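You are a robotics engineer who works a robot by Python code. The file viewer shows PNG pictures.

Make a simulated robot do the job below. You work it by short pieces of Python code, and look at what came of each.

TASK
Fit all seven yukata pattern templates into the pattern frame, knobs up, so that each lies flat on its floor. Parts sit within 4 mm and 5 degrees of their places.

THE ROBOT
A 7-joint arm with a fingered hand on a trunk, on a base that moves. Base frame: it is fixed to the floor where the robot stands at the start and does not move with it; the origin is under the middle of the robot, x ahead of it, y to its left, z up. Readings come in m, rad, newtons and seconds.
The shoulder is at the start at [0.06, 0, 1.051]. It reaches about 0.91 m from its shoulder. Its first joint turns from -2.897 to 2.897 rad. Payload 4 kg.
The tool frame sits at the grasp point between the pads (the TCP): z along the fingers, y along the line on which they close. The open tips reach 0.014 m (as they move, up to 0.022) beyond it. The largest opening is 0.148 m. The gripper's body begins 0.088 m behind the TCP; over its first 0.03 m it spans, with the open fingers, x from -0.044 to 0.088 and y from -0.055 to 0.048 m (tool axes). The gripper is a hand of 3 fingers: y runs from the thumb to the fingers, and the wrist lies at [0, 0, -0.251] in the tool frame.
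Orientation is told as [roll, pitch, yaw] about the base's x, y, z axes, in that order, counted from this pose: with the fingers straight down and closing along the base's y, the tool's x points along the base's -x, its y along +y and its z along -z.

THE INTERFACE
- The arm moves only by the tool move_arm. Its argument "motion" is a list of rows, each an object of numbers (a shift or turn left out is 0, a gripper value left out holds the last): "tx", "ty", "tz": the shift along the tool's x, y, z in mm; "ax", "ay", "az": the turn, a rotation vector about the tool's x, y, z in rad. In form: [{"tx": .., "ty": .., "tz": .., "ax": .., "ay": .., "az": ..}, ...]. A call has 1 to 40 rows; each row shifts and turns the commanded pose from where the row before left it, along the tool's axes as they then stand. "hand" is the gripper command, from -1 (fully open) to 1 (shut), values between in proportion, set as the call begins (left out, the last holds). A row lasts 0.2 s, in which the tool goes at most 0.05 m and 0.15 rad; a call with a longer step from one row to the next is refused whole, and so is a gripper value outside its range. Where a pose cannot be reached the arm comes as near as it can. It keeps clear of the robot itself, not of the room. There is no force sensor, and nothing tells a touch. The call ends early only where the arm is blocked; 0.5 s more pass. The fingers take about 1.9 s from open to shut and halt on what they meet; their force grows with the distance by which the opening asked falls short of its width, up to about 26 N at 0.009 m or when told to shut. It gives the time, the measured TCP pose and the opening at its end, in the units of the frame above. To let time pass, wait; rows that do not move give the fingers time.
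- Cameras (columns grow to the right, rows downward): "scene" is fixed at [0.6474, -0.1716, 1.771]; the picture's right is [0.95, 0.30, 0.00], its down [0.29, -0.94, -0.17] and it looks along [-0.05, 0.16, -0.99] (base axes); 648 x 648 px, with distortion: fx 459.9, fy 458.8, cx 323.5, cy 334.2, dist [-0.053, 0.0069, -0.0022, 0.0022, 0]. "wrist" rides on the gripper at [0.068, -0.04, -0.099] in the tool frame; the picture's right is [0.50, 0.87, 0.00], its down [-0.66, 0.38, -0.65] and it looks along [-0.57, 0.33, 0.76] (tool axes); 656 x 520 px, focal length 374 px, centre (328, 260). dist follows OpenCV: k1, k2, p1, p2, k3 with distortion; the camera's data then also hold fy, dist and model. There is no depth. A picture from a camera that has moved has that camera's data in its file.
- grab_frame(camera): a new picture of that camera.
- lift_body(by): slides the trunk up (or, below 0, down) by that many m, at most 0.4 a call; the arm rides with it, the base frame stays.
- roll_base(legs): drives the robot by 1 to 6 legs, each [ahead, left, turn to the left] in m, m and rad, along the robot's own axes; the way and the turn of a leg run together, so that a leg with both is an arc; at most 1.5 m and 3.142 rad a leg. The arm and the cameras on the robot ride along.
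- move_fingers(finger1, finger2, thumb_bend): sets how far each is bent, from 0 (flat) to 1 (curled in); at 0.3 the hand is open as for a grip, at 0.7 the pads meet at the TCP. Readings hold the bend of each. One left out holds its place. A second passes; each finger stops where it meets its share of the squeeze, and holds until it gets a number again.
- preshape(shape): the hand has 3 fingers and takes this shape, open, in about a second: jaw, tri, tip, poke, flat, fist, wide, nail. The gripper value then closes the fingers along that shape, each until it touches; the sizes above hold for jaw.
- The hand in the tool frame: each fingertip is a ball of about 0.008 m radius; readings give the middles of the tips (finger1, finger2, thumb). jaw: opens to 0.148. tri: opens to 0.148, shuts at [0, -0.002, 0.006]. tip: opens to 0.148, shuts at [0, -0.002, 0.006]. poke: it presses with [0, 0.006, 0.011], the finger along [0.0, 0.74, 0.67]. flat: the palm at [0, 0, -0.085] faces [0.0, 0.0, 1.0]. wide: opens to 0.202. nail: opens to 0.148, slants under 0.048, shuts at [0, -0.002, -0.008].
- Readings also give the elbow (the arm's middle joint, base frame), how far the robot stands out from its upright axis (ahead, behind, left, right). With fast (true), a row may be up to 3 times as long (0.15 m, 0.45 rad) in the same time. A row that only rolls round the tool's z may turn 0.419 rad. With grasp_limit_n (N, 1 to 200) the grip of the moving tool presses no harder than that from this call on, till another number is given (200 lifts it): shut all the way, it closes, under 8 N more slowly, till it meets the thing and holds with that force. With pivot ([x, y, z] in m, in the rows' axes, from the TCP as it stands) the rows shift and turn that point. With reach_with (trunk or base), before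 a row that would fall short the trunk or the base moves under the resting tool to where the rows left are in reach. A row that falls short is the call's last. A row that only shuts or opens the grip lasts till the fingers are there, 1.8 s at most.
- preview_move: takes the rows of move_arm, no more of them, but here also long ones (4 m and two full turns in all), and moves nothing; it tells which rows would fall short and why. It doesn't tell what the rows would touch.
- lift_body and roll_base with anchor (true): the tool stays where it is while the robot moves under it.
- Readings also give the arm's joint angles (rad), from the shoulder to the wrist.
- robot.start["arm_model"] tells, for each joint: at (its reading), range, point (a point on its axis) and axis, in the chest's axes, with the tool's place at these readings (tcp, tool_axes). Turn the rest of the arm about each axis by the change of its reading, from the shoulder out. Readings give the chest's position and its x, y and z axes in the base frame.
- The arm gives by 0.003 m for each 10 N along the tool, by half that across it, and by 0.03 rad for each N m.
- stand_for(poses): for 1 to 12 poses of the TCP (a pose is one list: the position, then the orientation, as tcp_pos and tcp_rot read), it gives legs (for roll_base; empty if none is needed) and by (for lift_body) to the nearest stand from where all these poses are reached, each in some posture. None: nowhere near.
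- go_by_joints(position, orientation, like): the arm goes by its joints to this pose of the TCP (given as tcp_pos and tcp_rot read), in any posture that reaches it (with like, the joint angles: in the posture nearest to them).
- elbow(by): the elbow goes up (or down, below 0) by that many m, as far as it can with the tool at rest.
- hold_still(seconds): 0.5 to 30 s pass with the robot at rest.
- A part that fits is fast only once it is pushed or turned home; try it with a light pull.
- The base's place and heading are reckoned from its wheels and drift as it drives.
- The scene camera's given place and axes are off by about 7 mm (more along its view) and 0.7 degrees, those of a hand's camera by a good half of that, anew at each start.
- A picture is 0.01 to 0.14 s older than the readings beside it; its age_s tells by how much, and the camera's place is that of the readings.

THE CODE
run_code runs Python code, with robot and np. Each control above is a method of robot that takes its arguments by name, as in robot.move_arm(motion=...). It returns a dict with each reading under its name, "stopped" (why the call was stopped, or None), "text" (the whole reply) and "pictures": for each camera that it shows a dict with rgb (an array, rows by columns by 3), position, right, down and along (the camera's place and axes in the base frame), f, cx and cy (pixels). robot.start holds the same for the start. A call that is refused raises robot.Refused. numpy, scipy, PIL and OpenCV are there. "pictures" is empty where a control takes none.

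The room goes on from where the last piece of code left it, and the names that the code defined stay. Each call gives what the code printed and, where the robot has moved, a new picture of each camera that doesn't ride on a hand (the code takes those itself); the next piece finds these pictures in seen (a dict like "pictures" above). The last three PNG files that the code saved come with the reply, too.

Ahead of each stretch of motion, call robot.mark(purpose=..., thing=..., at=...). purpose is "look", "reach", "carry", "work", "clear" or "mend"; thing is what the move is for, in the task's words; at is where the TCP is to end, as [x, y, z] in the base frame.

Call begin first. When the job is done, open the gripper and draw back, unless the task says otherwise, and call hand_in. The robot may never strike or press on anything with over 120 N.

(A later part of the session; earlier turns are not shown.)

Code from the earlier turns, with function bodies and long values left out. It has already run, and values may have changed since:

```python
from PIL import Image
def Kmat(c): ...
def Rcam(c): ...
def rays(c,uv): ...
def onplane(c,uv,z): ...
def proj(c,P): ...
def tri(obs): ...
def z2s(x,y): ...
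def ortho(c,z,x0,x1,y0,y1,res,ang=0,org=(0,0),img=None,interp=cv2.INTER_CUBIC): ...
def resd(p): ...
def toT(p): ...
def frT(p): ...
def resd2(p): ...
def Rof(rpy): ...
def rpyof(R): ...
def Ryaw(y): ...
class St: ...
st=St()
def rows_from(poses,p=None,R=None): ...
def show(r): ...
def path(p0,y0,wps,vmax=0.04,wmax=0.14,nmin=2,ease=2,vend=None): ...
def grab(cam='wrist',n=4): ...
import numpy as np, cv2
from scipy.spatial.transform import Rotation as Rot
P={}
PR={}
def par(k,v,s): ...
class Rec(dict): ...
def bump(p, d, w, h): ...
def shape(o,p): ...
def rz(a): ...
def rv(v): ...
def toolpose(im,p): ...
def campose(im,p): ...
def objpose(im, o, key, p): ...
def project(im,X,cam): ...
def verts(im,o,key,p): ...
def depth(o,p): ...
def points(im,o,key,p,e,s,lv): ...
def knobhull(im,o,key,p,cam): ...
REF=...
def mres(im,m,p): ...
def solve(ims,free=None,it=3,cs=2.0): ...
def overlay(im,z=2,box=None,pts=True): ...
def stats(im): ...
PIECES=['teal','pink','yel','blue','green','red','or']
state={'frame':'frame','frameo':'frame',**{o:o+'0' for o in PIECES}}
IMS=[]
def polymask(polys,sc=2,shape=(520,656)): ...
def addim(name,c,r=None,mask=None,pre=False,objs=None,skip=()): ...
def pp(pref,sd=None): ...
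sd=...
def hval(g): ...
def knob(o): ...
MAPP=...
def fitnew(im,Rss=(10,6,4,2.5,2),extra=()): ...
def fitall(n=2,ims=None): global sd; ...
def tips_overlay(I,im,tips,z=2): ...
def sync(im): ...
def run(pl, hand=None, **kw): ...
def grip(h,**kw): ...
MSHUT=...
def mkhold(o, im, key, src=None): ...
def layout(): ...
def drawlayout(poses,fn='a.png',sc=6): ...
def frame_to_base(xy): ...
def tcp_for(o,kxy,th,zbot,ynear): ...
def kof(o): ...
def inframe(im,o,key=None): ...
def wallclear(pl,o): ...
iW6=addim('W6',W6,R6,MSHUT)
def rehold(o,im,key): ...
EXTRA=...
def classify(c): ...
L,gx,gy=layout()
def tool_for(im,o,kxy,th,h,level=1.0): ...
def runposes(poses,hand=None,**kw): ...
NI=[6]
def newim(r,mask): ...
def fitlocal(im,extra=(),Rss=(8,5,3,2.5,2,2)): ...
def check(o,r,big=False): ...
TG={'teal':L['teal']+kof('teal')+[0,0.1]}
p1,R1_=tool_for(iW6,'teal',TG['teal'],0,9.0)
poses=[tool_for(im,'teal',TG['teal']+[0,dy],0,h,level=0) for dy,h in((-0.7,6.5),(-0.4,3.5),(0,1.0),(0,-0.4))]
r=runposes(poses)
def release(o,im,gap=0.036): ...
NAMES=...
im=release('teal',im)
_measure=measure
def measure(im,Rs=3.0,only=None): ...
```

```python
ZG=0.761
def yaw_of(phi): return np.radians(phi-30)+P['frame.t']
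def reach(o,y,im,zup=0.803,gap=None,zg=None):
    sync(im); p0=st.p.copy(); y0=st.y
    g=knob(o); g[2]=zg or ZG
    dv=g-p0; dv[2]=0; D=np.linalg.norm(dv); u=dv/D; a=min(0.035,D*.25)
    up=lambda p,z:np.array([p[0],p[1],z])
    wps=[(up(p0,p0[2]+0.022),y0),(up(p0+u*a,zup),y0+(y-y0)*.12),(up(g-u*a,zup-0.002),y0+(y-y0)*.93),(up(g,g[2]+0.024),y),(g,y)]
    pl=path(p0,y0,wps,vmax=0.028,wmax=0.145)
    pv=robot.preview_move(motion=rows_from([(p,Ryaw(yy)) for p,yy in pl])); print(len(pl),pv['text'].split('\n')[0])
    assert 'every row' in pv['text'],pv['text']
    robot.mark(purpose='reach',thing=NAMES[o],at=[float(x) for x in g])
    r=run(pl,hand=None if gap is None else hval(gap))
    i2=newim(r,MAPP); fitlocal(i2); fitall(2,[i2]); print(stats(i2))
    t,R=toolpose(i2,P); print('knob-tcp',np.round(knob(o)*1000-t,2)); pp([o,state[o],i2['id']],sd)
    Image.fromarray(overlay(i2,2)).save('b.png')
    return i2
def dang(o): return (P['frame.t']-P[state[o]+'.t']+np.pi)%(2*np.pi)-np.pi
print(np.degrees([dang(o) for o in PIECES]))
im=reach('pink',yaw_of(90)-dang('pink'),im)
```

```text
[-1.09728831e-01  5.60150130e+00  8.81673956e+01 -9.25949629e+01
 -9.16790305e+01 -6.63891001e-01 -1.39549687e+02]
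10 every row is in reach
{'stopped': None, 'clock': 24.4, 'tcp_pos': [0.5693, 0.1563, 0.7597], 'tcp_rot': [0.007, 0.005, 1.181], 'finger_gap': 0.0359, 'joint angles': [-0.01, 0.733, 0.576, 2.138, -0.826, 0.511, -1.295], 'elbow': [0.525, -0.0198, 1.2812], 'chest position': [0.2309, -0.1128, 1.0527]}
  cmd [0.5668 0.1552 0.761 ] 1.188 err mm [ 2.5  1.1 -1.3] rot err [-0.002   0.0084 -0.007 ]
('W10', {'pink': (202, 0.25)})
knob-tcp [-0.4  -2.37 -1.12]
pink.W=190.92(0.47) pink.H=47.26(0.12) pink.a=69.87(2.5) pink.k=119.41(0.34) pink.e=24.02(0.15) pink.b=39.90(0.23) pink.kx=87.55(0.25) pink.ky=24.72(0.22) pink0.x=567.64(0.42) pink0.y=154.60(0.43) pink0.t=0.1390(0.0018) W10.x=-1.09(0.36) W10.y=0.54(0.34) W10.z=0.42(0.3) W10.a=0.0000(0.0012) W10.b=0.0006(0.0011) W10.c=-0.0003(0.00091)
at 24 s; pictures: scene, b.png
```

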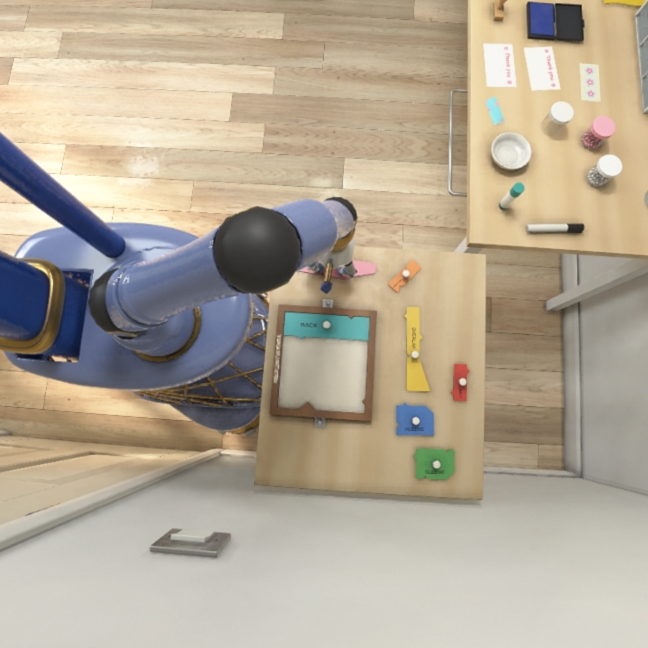

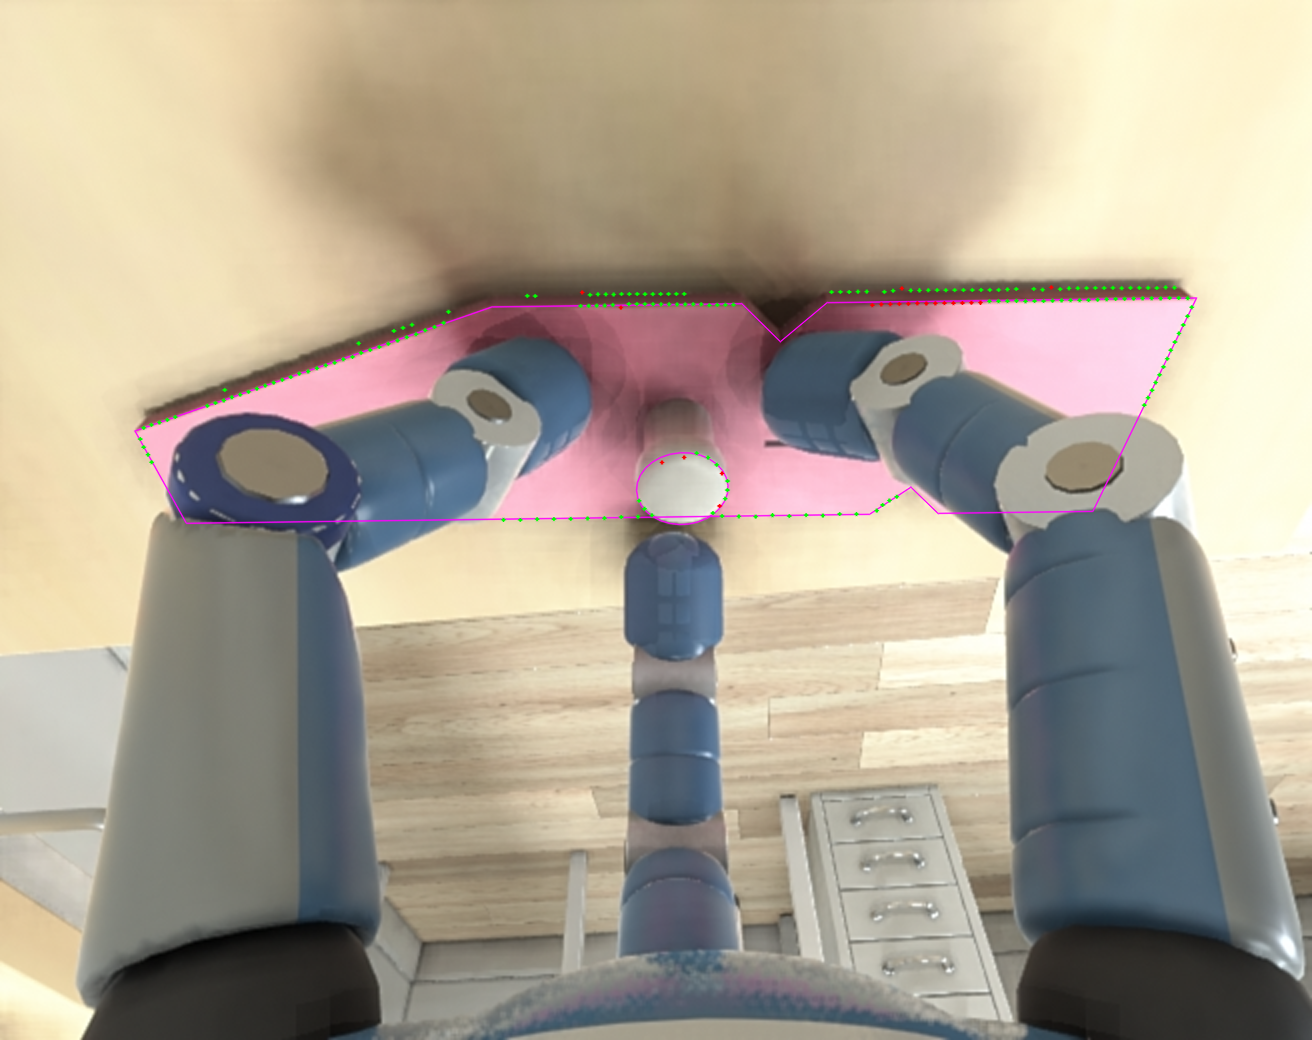

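```python
def close(o,im):
    sync(im); g=knob(o); g[2]=ZG
    if np.linalg.norm(g-st.p)>0.0012:
        r=runposes([(g,st.R),(g,st.R),(g,st.R)],hand=1,grasp_limit_n=12)
    else: r=grip(1,grasp_limit_n=12)
    print(r['fingertips'])
    i2=newim(r,MSHUT); key='%s%dH'%(o,NI[0]); mkhold(o,i2,key)
    fitlocal(i2,[key],Rss=(10,6,4,2.5,2)); fitall(2,[i2]); print(stats(i2)); pp([o,key,i2['id']],sd)
    po,Ro=objpose(i2,o,key,P); print('lifted by',po[2]-P['zt']-P['pt'],'tilt',Ro[:2,2])
    Image.fromarray(overlay(i2,2)).save('b.png')
    return i2
im=close('pink',im)
```

```text
{'stopped': None, 'clock': 25.5, 'tcp_pos': [0.5677, 0.1544, 0.7603], 'tcp_rot': [0.007, 0.005, 1.181], 'finger_gap': 0.0114, 'joint angles': [-0.007, 0.728, 0.572, 2.149, -0.829, 0.504, -1.293], 'elbow': [0.5252, -0.025, 1.284], 'chest position': [0.2308, -0.113, 1.0526]}
  cmd [0.5676 0.1546 0.761 ] err mm [ 0.1 -0.2 -0.7] rot err [-0.0009 -0.0008 -0.0006]
[[0.0111, 0.0072, 0.0058], [-0.0144, 0.0085, 0.0061], [0.0004, -0.0127, 0.0054]]
('W11', {'pink': (202, 0.2)})
pink.W=190.89(0.45) pink.H=47.24(0.12) pink.a=69.55(0.38) pink.k=119.34(0.32) pink.e=24.09(0.12) pink.b=39.85(0.23) pink.kx=87.54(0.24) pink.ky=24.65(0.2) W11.x=-0.00(0.6) W11.y=-0.00(0.6) W11.z=-0.00(0.6) W11.a=0.0000(0.0012) W11.b=0.0000(0.0012) W11.c=-0.0000(0.0012) pink11H.x=1.03(0.33) pink11H.y=-0.52(0.35) pink11H.z=-20.21(0.6) pink11H.t=-1.0398(0.0026) pink11H.a=-0.0090(0.0033) pink11H.b=0.0090(0.0041)
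lifted by 0.24295071081927144 tilt [0.00235956 0.01198497]
at 25 s; pictures: scene, b.png
```

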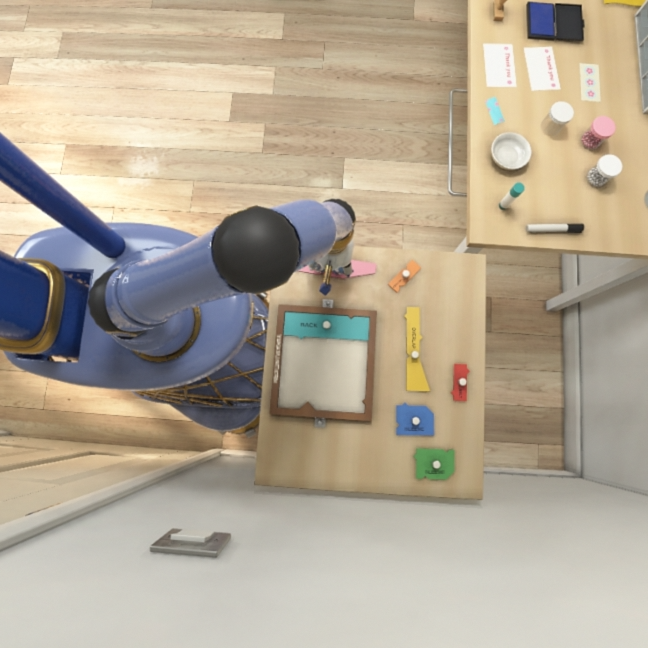

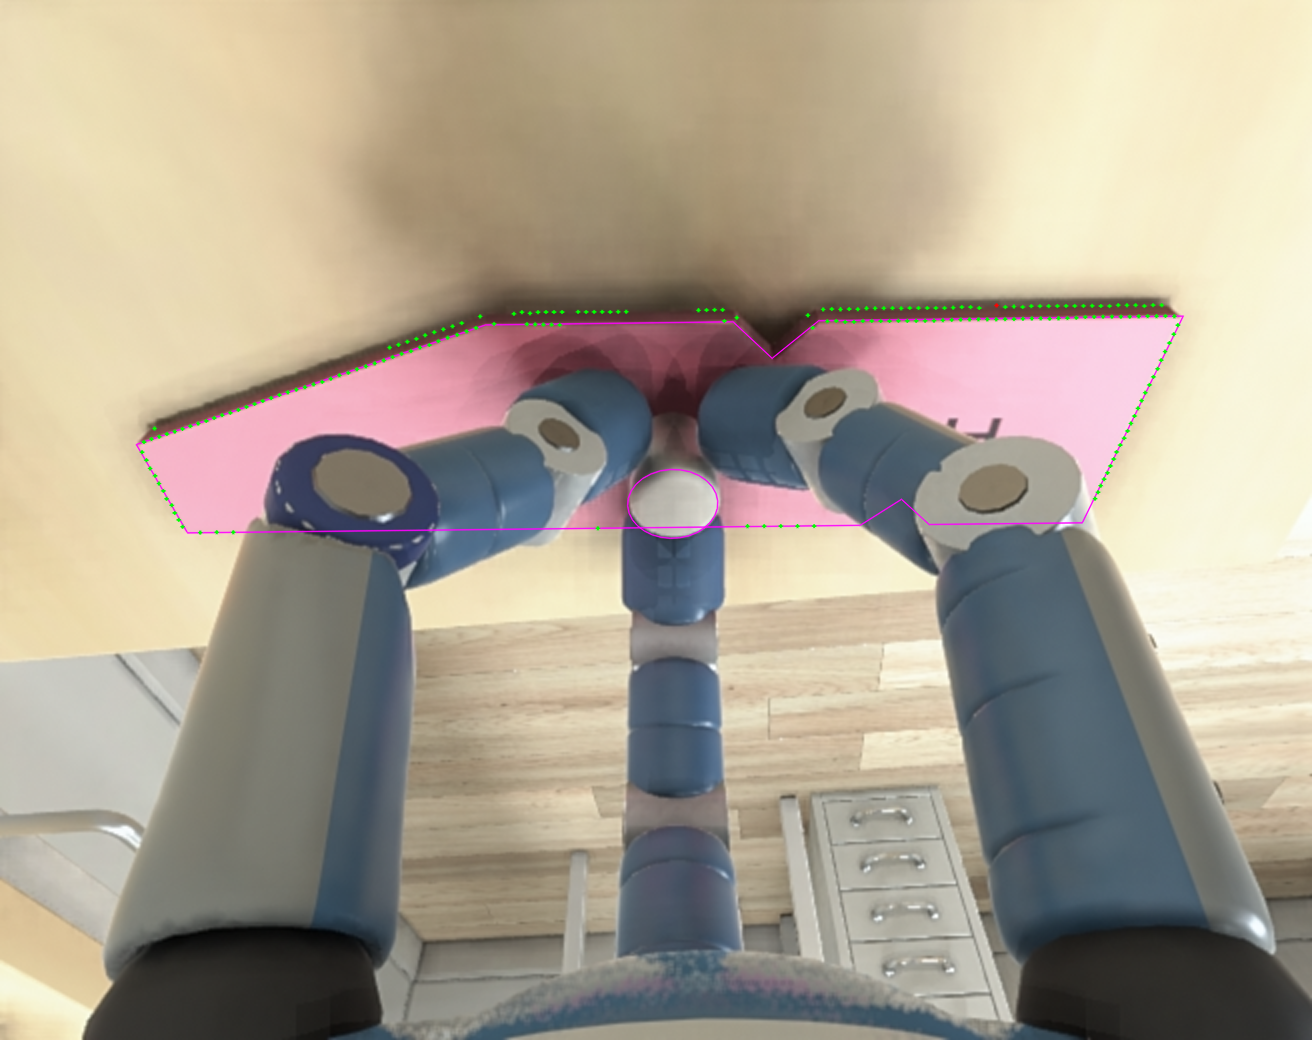

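```python
Wc=grab(); print(np.abs(Wc['img']-im['img']).mean())
if np.abs(Wc['img']-im['img']).mean()>1.5:
    im['c']=Wc; im['img']=Wc['img']; fitlocal(im,[state['pink']]); pp([state['pink']])
def carry(o,im,th=0,h=10.0,off=(0,0),zup=0.815,ynear=None,first=None):
    sync(im); p0=st.p.copy(); y0=st.y
    tp,ty=tcp_for(o,TG[o]+off,th,P['zt']+P['zf']+h,y0+dang_h[o] if ynear is None else ynear)
    dv=tp-p0; dv[2]=0; D=np.linalg.norm(dv); u=dv/D; a=min(0.03,D*.2)
    up=lambda p,z:np.array([p[0],p[1],z])
    wps=[(up(p0,p0[2]+0.028),y0),(up(p0+u*a,zup),y0+(ty-y0)*.1),(up(tp-u*a*.7,zup),y0+(ty-y0)*.95),(up(tp,tp[2]+0.022),ty),(tp,ty)]
    pl=path(p0,y0,wps,vmax=0.024,wmax=0.14,ease=3)
    pv=robot.preview_move(motion=rows_from([(p,Ryaw(yy)) for p,yy in pl])); print(len(pl),pv['text'].split('\n')[0],'wall',wallclear(pl,o))
    assert 'every row' in pv['text'],pv['text']
    robot.mark(purpose='carry',thing=NAMES[o],at=[float(tp[0]),float(tp[1]),float(tp[2]-h/1000)])
    r=run(pl)
    return check(o,r,big=True)
dang_h={o:(P['frame.t']-P[o+'0.t']+np.pi)%(2*np.pi)-np.pi for o in PIECES}
def placed(o):
    key=state[o]; d,th,_=inframe(IMS[-1],o,key); return d[:2]+(shape(o,P)-kof(o))@rz(th)[:2,:2].T
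print(np.round(placed('teal'),2))
TG['pink']=np.array([1.15,placed('teal')[[0,4],1].mean()-0.8-P['pink.H']])+kof('pink'); print(TG)
im=carry('pink',im,off=(0,-0.8))
```

```text
4.691962
pink11H.x=0.97 pink11H.y=-0.43 pink11H.z=-20.22 pink11H.t=-1.0409 pink11H.a=-0.0102 pink11H.b=0.0076
[[  1.67 162.76]
 [ 34.24 162.82]
 [ 41.1  155.95]
 [ 47.94 162.85]
 [192.51 163.12]
 [192.42 216.08]
 [158.13 216.02]
 [150.81 208.9 ]
 [143.47 215.99]
 [  1.57 215.72]]
{'teal': array([ 96.26430532, 189.71086893]), 'pink': array([ 88.69153052, 139.54573915])}
15 every row is in reach wall 0.27793892520058877
{'stopped': None, 'clock': 28.9, 'tcp_pos': [0.6031, -0.0397, 0.7777], 'tcp_rot': [0.0, -0.001, 1.278], 'finger_gap': 0.0099, 'joint angles': [0.585, 0.588, 0.592, 2.36, -0.878, 0.414, -1.852], 'elbow': [0.4953, -0.1509, 1.3179], 'chest position': [0.231, -0.1129, 1.0526]}
  cmd [ 0.6033 -0.038   0.7781] 1.2782 err mm [-0.2 -1.7 -0.4] rot err [ 0.001  -0.0003 -0.0002]
('W12', {'frame': (50, 0.11), 'frameo': (47, 0.08), 'teal': (39, 0.17), 'pink': (145, 0.35), 'yel': (19, 0.24), 'or': (10, 0.09)})
now [ 91.46 137.29  11.16] ang 0.0429 tilt [0.0429 0.0223] target [ 88.69 139.55]
W12.x=-0.18 W12.y=0.48 W12.z=-0.26 W12.a=0.0006 W12.b=0.0002 W12.c=0.0009 pink12H.x=2.23 pink12H.y=-3.59 pink12H.z=-18.79 pink12H.t=-0.9987 pink12H.a=0.0251 pink12H.b=0.0431
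at 29 s; pictures: scene, b.png, w.png
```

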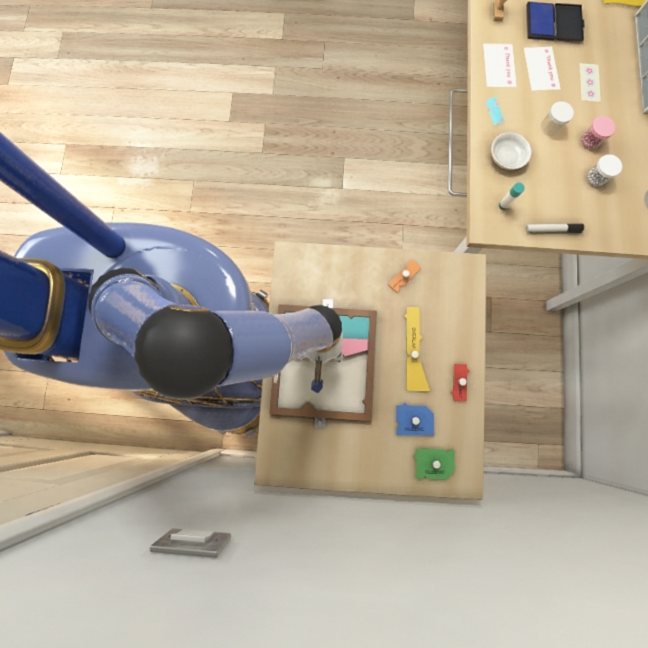

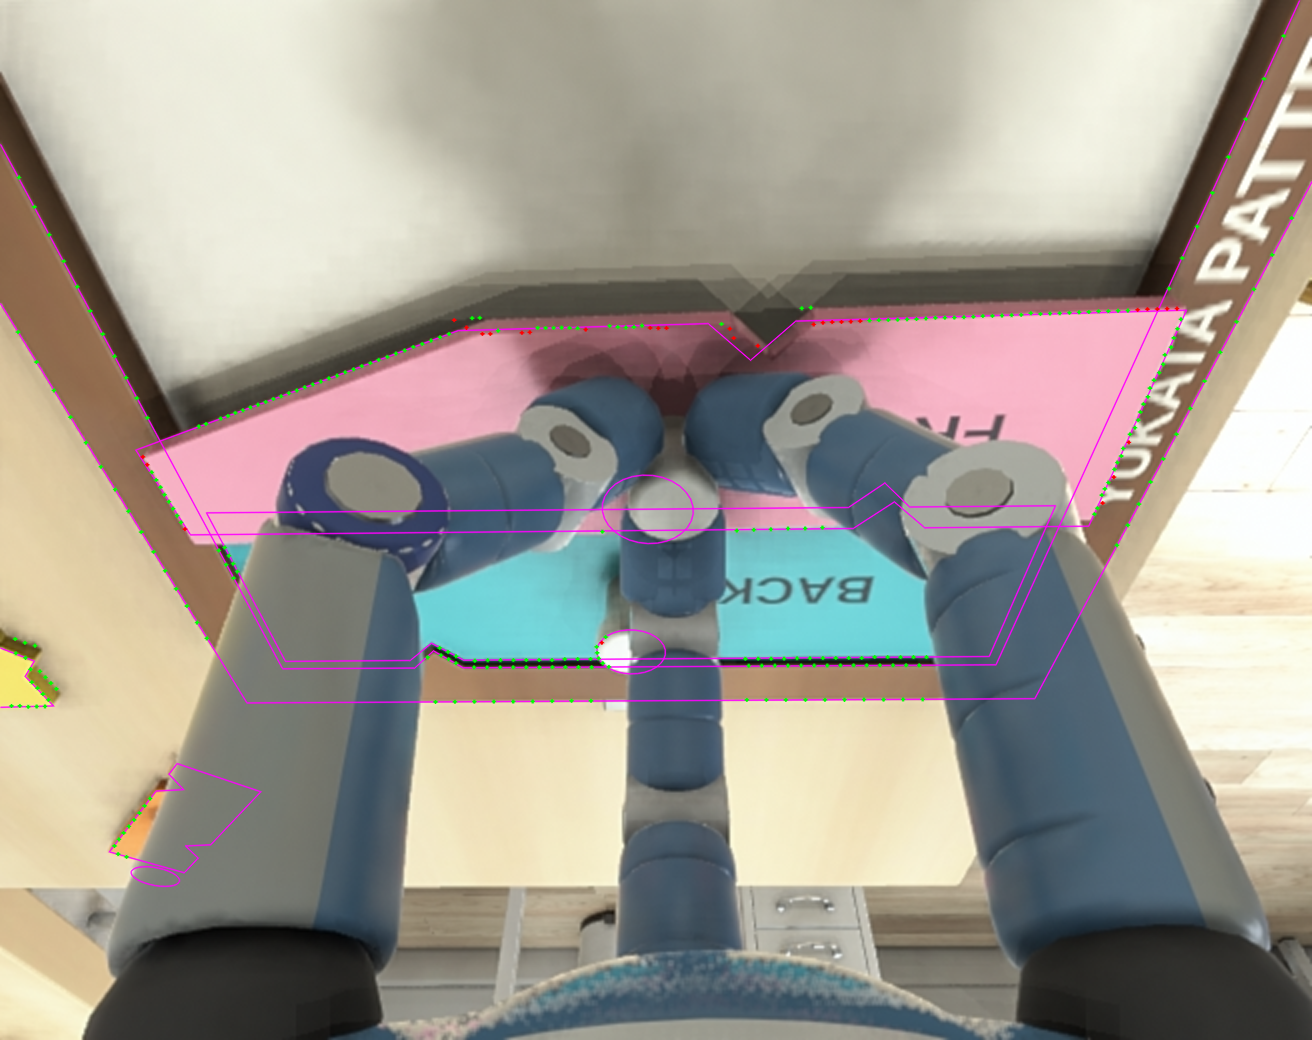

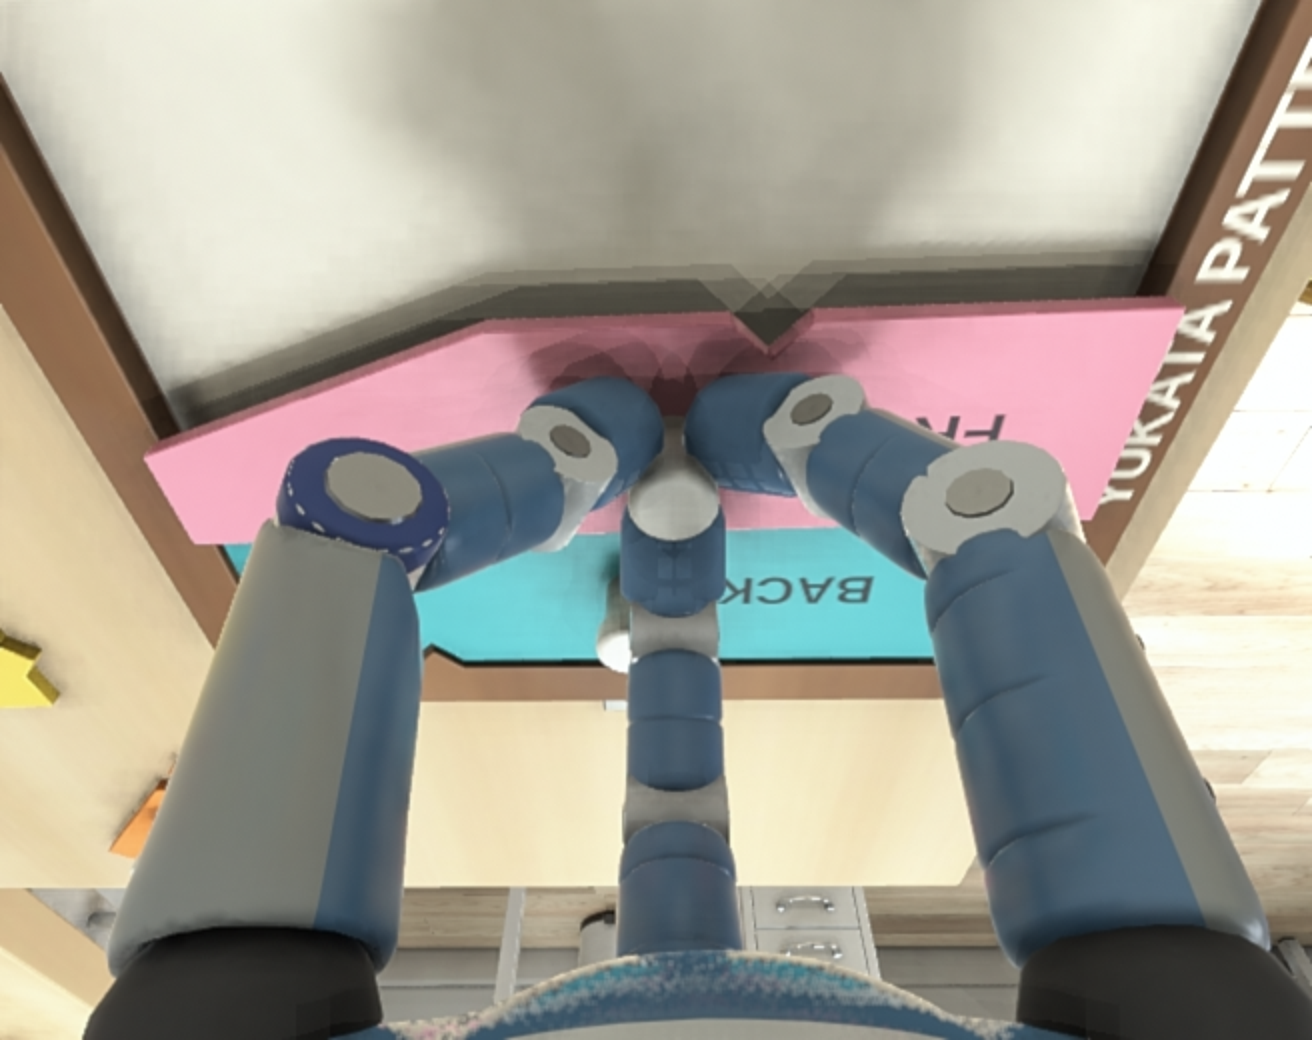

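```python
EXTRA+=[('pink',(200,125,150)),('pink',(235,160,185))]
RK=list(REF)+[e[0] for e in EXTRA]; RV=np.array([REF[k] for k in REF]+[e[1] for e in EXTRA],float)
GL=np.array([.8 if k in('table','white') else .62 for k in RK])
def fithold(im,o,key,base):
    b={k:base[k] for k in 'xyztab'}; best=None
    for dt in (0,-.03,.03,-.07,.07):
        for k,s in zip('xyztab',(.25,.25,.25,.1,.03,.03)): par(key+'.'+k,b[k],s)
        P[key+'.t']+=dt
        for Rs in (10,7,5,3):
            measure(im,Rs,only=[o])
            for m in im['meas']:
                if m['o']==o: m['w']=m['w']*(m['lv']==0)*2.5/Rs
            solve([im],free=lambda k:k.startswith(key+'.'),it=2)
        for k,s in zip('xyz',(1,1,1)): PR[key+'.'+k]=(b[k],s)
        for Rs in (2.5,2,2):
            measure(im,Rs,only=[o]); solve([im],free=lambda k:k.startswith(key+'.'),it=2)
        m=[m for m in im['meas'] if m['o']==o][0]; rr=mres(im,m,P)
        sc=sum(np.mean(np.exp(-.5*(rr[m['e']==e]/.4)**2))*np.sqrt(np.sum(m['e']==e)) for e in set(m['e']))
        if best is None or sc>best[0]: best=(sc,{k:P[key+'.'+k] for k in 'xyztab'})
    for k,v in best[1].items(): P[key+'.'+k]=v
    measure(im,2)
def report(im,o):
    d,th,tl=inframe(im,o); print(stats(im)); print('now',np.round(d,2),'ang',round(th,4),'tilt',np.round(tl,4),'target',np.round(TG[o],2))
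    pp([im['objs'][o],im['id']])
    Image.fromarray(overlay(im,2)).save('b.png')
def check(o,r,big=False):
    im=newim(r,MSHUT); key='%s%dH'%(o,NI[0]); base={k:P[state[o]+'.'+k] for k in 'xyztab'}; rehold(o,im,key)
    im['skip']=(o,); fitnew(im,(6,4,2.5,2)); im['skip']=()
    fithold(im,o,key,base); fitnew(im,(2,2),[key])
    if big: fitall(2,[im])
    report(im,o); Image.fromarray(im['c']['rgb']).resize((1312,1040),Image.BICUBIC).save('w.png')
    return im
im['skip']=('pink',); measure(im,2); sd=solve(IMS,it=2); im['skip']=()
fithold(im,'pink','pink12H',{k:P['pink11H.'+k] for k in 'xyztab'}); fitall(2,[im]); report(im,'pink'); pp(['pink'],sd); print(inframe(im,'teal'))
```

```text
('W12', {'frame': (51, 0.12), 'frameo': (47, 0.08), 'teal': (38, 0.17), 'pink': (152, 0.24), 'yel': (19, 0.23), 'or': (10, 0.09)})
now [ 88.15 138.27  10.17] ang 0.0295 tilt [0.002  0.0045] target [ 88.69 139.55]
W12.x=-0.27 W12.y=0.48 W12.z=-0.26 W12.a=0.0007 W12.b=0.0002 W12.c=0.0008 pink12H.x=1.48 pink12H.y=-0.38 pink12H.z=-19.57 pink12H.t=-1.0129 pink12H.a=-0.0012 pink12H.b=0.0072
pink.W=190.94(0.43) pink.H=47.24(0.12) pink.a=69.41(0.29) pink.k=119.33(0.3) pink.e=24.01(0.1) pink.b=39.85(0.23) pink.kx=87.58(0.23) pink.ky=24.63(0.2)
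(array([ 97.0412173 , 189.42190094,   0.        ]), np.float64(0.0019104461001432456), array([0., 0.]))
at 29 s; pictures: b.png
```

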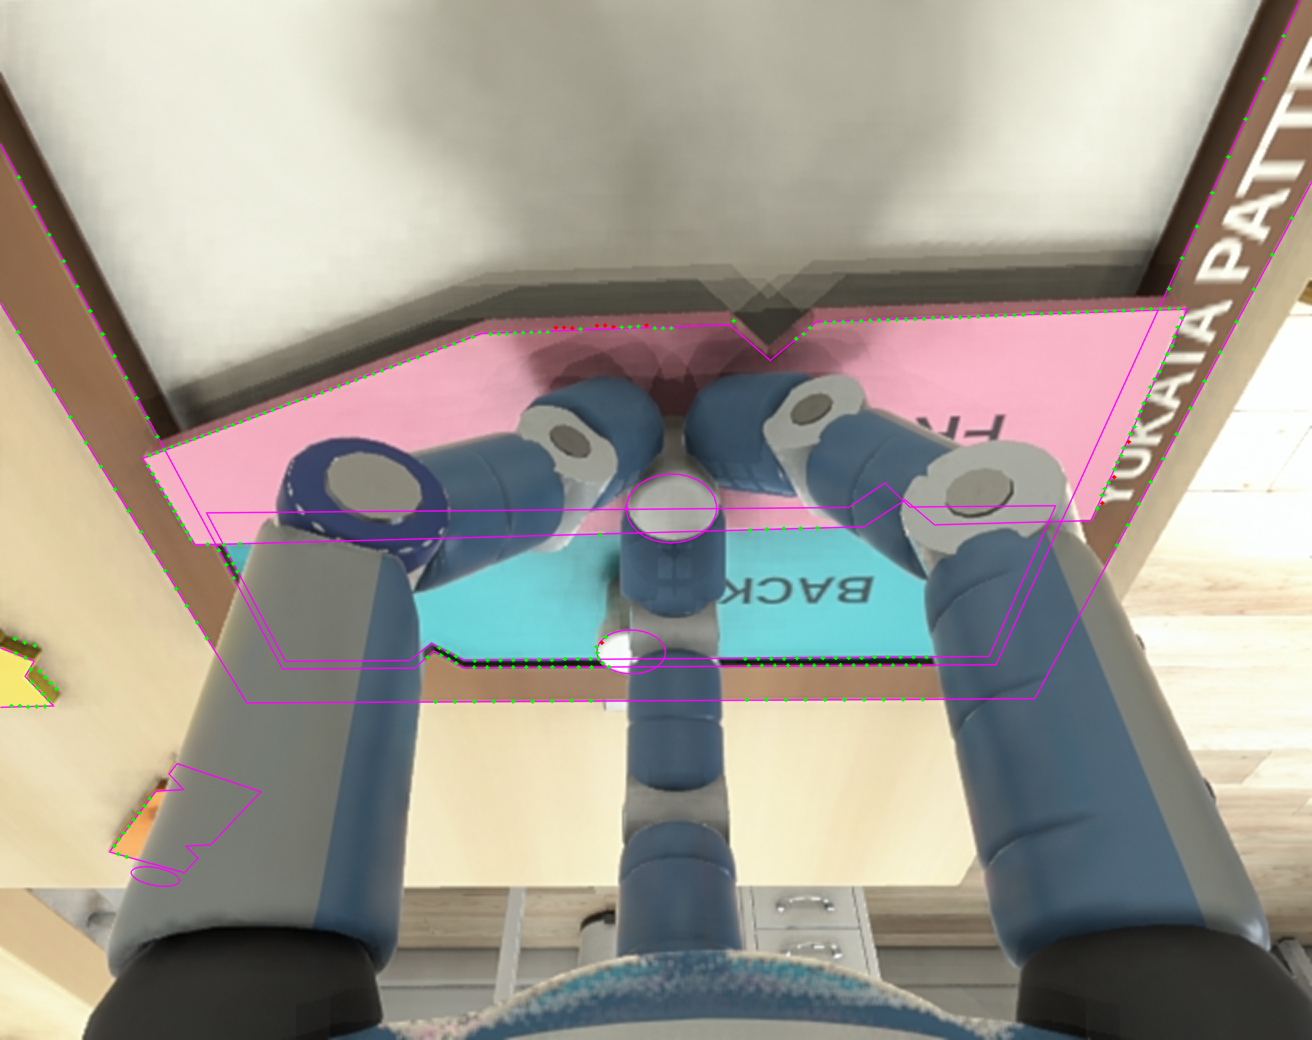

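```python
sync(im)
p1,R1_=tool_for(im,'pink',TG['pink']+[-0.05,-0.8],0.001,7.3,level=0)
r=runposes([(p1+[0,0,0.0015],R1_),(p1,R1_)])
im=check('pink',r)
```

```text
{'stopped': None, 'clock': 29.5, 'tcp_pos': [0.6046, -0.0385, 0.775], 'tcp_rot': [-0.001, -0.003, 1.252], 'finger_gap': 0.0099, 'joint angles': [0.571, 0.595, 0.576, 2.356, -0.88, 0.407, -1.824], 'elbow': [0.4972, -0.152, 1.314], 'chest position': [0.2311, -0.1129, 1.0526]}
  cmd [ 0.6031 -0.0386  0.7747] err mm [1.5 0.1 0.3] rot err [ 0.0002 -0.0018  0.0009]
('W13', {'frame': (48, 0.11), 'frameo': (46, 0.13), 'teal': (36, 0.14), 'pink': (155, 0.22), 'yel': (22, 0.17)})
now [ 89.1  138.19   7.44] ang 0.0015 tilt [ 0.0011 -0.0005] target [ 88.69 139.55]
W13.x=-1.02 W13.y=-0.38 W13.z=-0.11 W13.a=0.0003 W13.b=0.0008 W13.c=0.0007 pink13H.x=1.47 pink13H.y=-0.33 pink13H.z=-19.64 pink13H.t=-1.0135 pink13H.a=0.0008 pink13H.b=0.0027
at 30 s; pictures: scene, b.png, w.png
```

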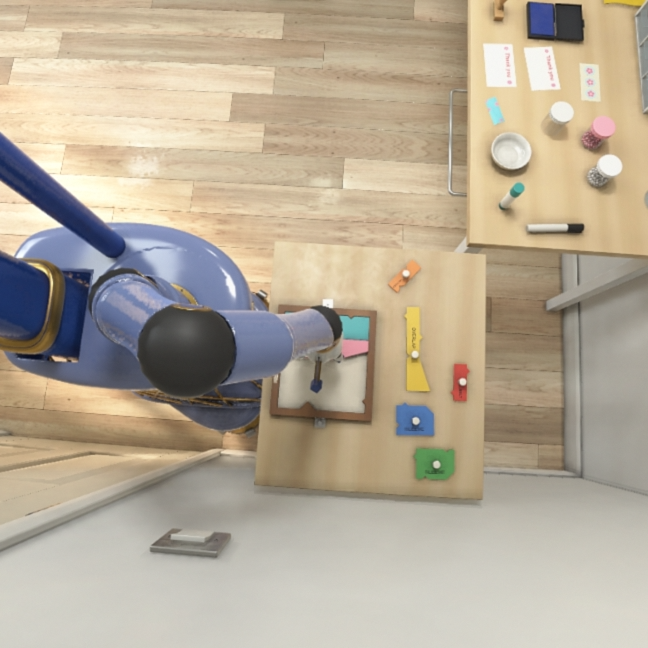

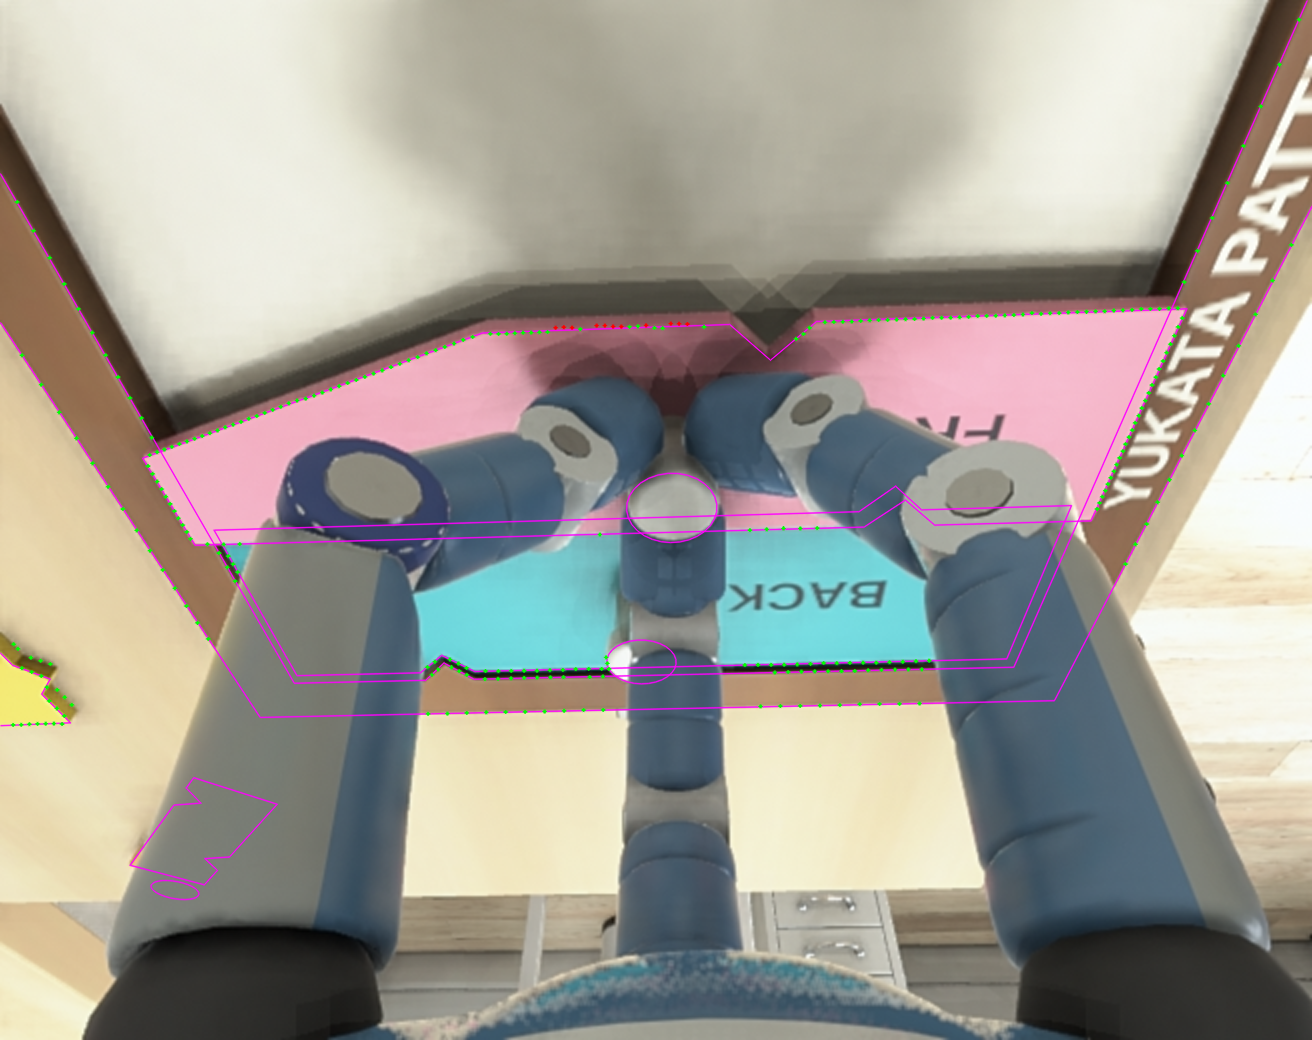

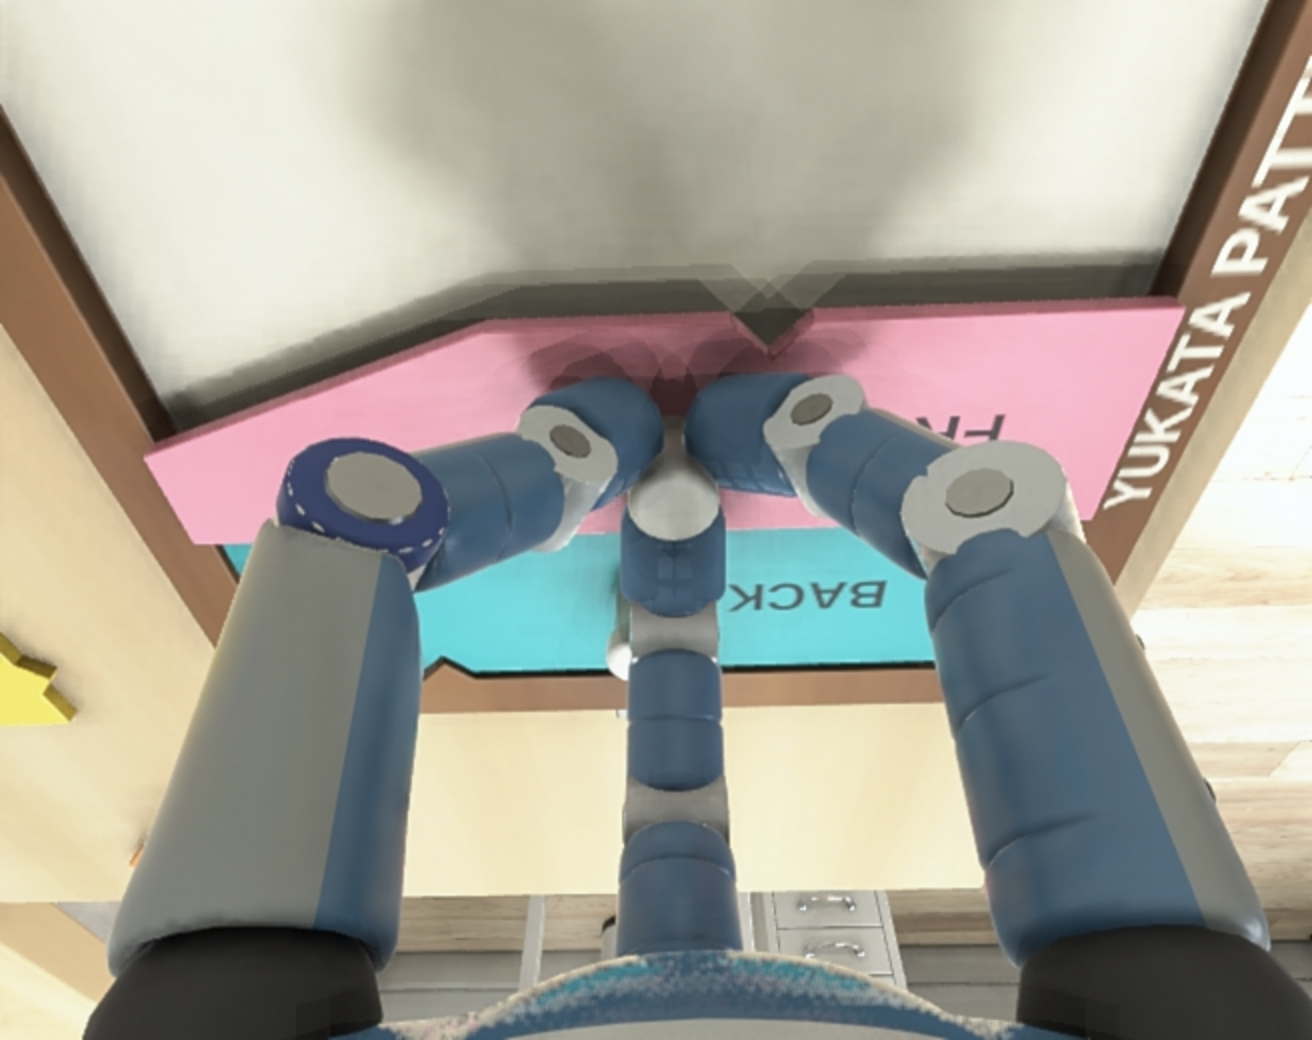

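```python
sync(im)
poses=[tool_for(im,'pink',TG['pink']+[0,dy],0.001,h,level=0) for dy,h in((-1.2,6.3),(-0.9,3.5),(-0.1,1.2),(0.15,-0.3))]
r=runposes(poses)
im=check('pink',r)
```

```text
{'stopped': None, 'clock': 30.5, 'tcp_pos': [0.6021, -0.0375, 0.7673], 'tcp_rot': [-0.001, -0.001, 1.252], 'finger_gap': 0.0093, 'joint angles': [0.534, 0.611, 0.541, 2.356, -0.911, 0.384, -1.787], 'elbow': [0.5046, -0.1434, 1.3093], 'chest position': [0.2309, -0.1129, 1.0526]}
  cmd [ 0.603  -0.0377  0.7671] err mm [-0.9  0.2  0.2] rot err [-0.0019 -0.0008  0.0002]
('W14', {'frame': (58, 0.14), 'frameo': (42, 0.22), 'teal': (39, 0.49), 'pink': (234, 0.2), 'yel': (18, 0.27), 'or': (5, 0.16)})
now [ 88.31 139.87   0.  ] ang 0.0035 tilt [-0.0011  0.0044] target [ 88.69 139.55]
W14.x=0.34 W14.y=-0.15 W14.z=0.23 W14.a=0.0010 W14.b=0.0007 W14.c=0.0011 pink14H.x=1.23 pink14H.y=-0.35 pink14H.z=-19.76 pink14H.t=-1.0114 pink14H.a=-0.0022 pink14H.b=0.0043
at 31 s; pictures: scene, b.png, w.png
```

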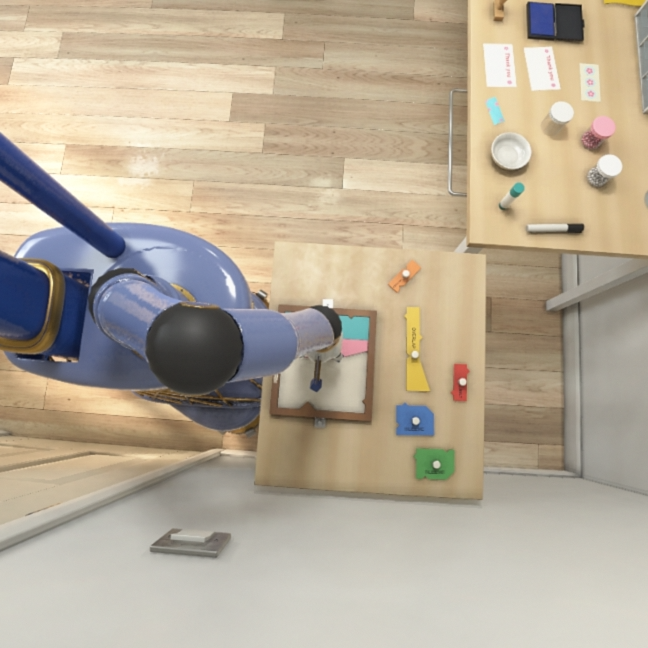

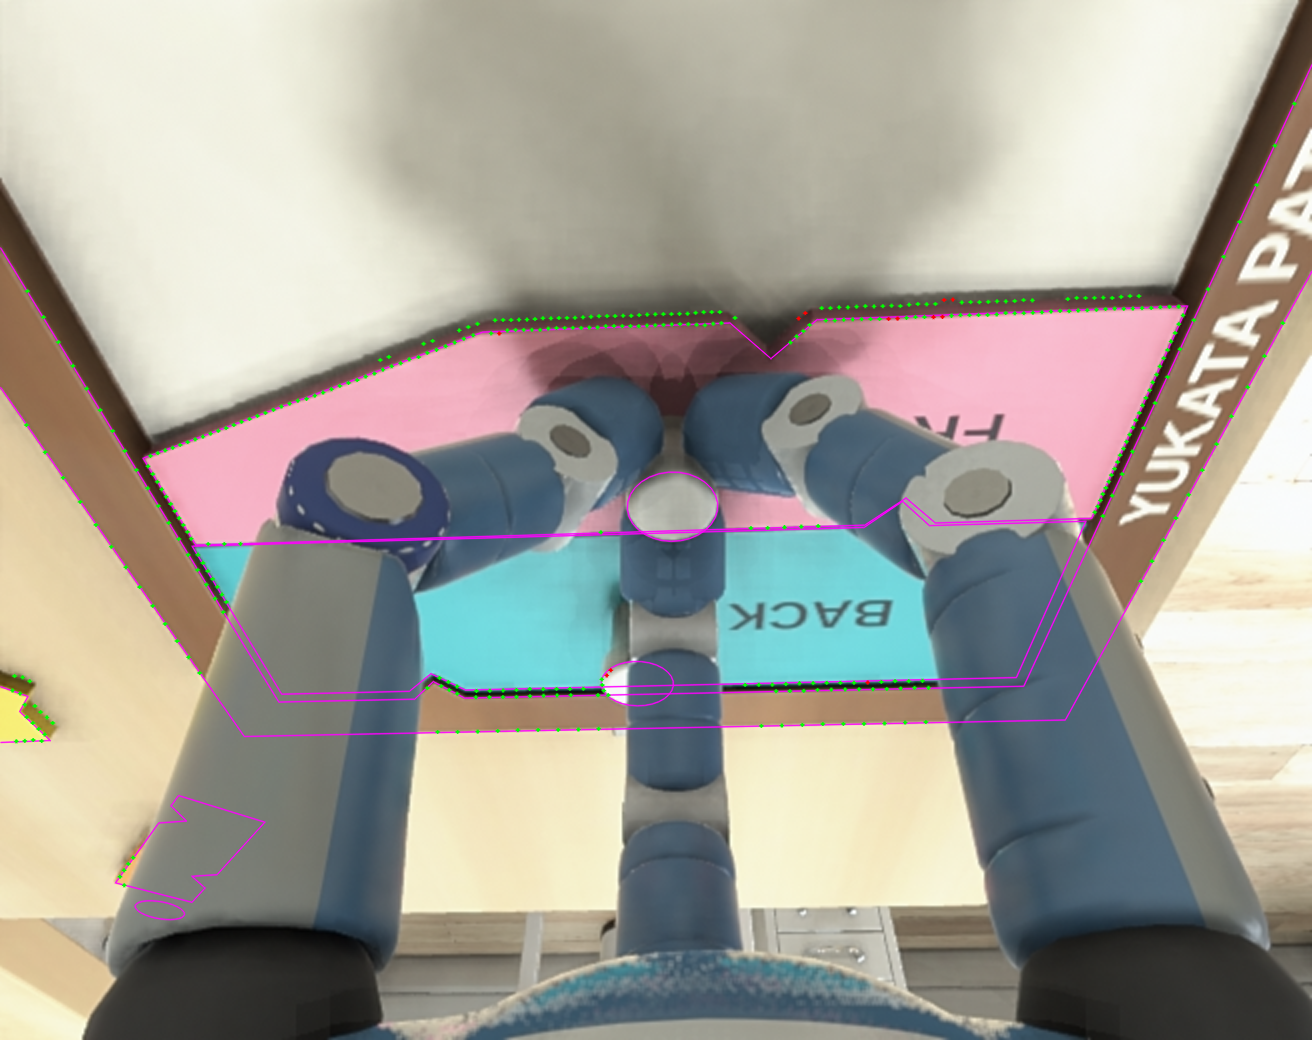

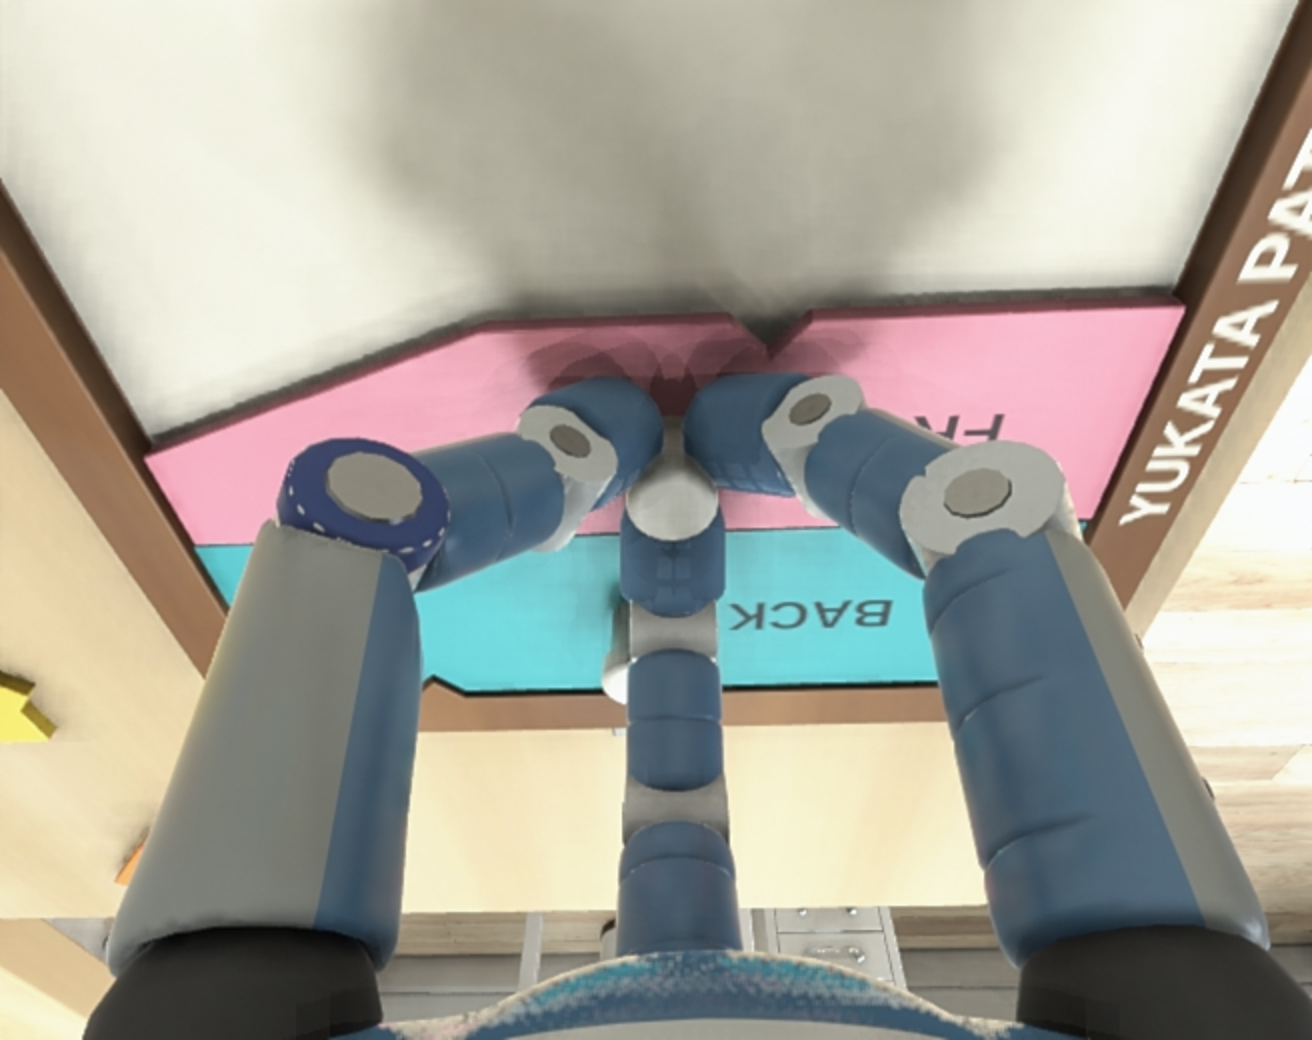

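```python
MAPP0=MAPP.copy(); MAPP=np.maximum(MAPP0,MSHUT); cv2.ellipse(MAPP,(339,235),(24,40),0,0,360,0,-1); MAPP=np.maximum(MAPP,MAPP0)
def rekey(im):
    ks=[]
    for o in PIECES:
        old=state[o]
        if old.endswith('F'):
            key='%s%sF'%(o,im['id'][1:])
            if key!=old:
                for k,s in zip('xyt',(.5,.5,.006)): par(key+'.'+k,P[old+'.'+k],s)
                state[o]=key; im['objs'][o]=key
            ks.append(key)
    return ks
def release(o,im,gap=0.029):
    robot.mark(purpose='clear',thing=NAMES[o],at=[float(x) for x in st.p])
    po,Ro=objpose(im,o,im['objs'][o],P)
    r=grip(hval(gap))
    key='%s%dF'%(o,NI[0]+1); par(key+'.x',po[0],2);par(key+'.y',po[1],2);par(key+'.t',np.arctan2(Ro[1,0],Ro[0,0]),.03); state[o]=key
    i2=newim(r,MAPP); ks=rekey(i2); fitnew(i2,(5,3,2.5,2,2),ks); fitall(1,[i2]); print(stats(i2))
    for q in PIECES:
        if state[q].endswith('F'): d,th,_=inframe(i2,q); print(q,np.round(d[:2],2),round(th,4),'corner',np.round(d[:2]-kof(q),2))
    Image.fromarray(overlay(i2,2)).save('b.png')
    return i2
im['skip']=('teal',); measure(im,2)
im=release('pink',im)
```

```text
{'stopped': None, 'clock': 32.0, 'tcp_pos': [0.6019, -0.0371, 0.7668], 'tcp_rot': [-0.001, -0.003, 1.254], 'finger_gap': 0.0339, 'joint angles': [0.534, 0.611, 0.541, 2.358, -0.913, 0.382, -1.787], 'elbow': [0.506, -0.1444, 1.3089], 'chest position': [0.2309, -0.1129, 1.0525]}
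  tips [[0.0183, 0.0108, 0.0034], [-0.0176, 0.011, 0.004], [0.0005, -0.0221, 0.0037]]
('W15', {'frame': (42, 0.1), 'frameo': (31, 0.16), 'teal': (38, 0.14), 'pink': (112, 0.26), 'yel': (17, 0.17)})
teal [ 96.79 190.19] 0.001 corner [  1.4  163.76]
pink [ 88.47 140.47] 0.0031 corner [  0.9  115.78]
at 32 s; pictures: scene, b.png
```

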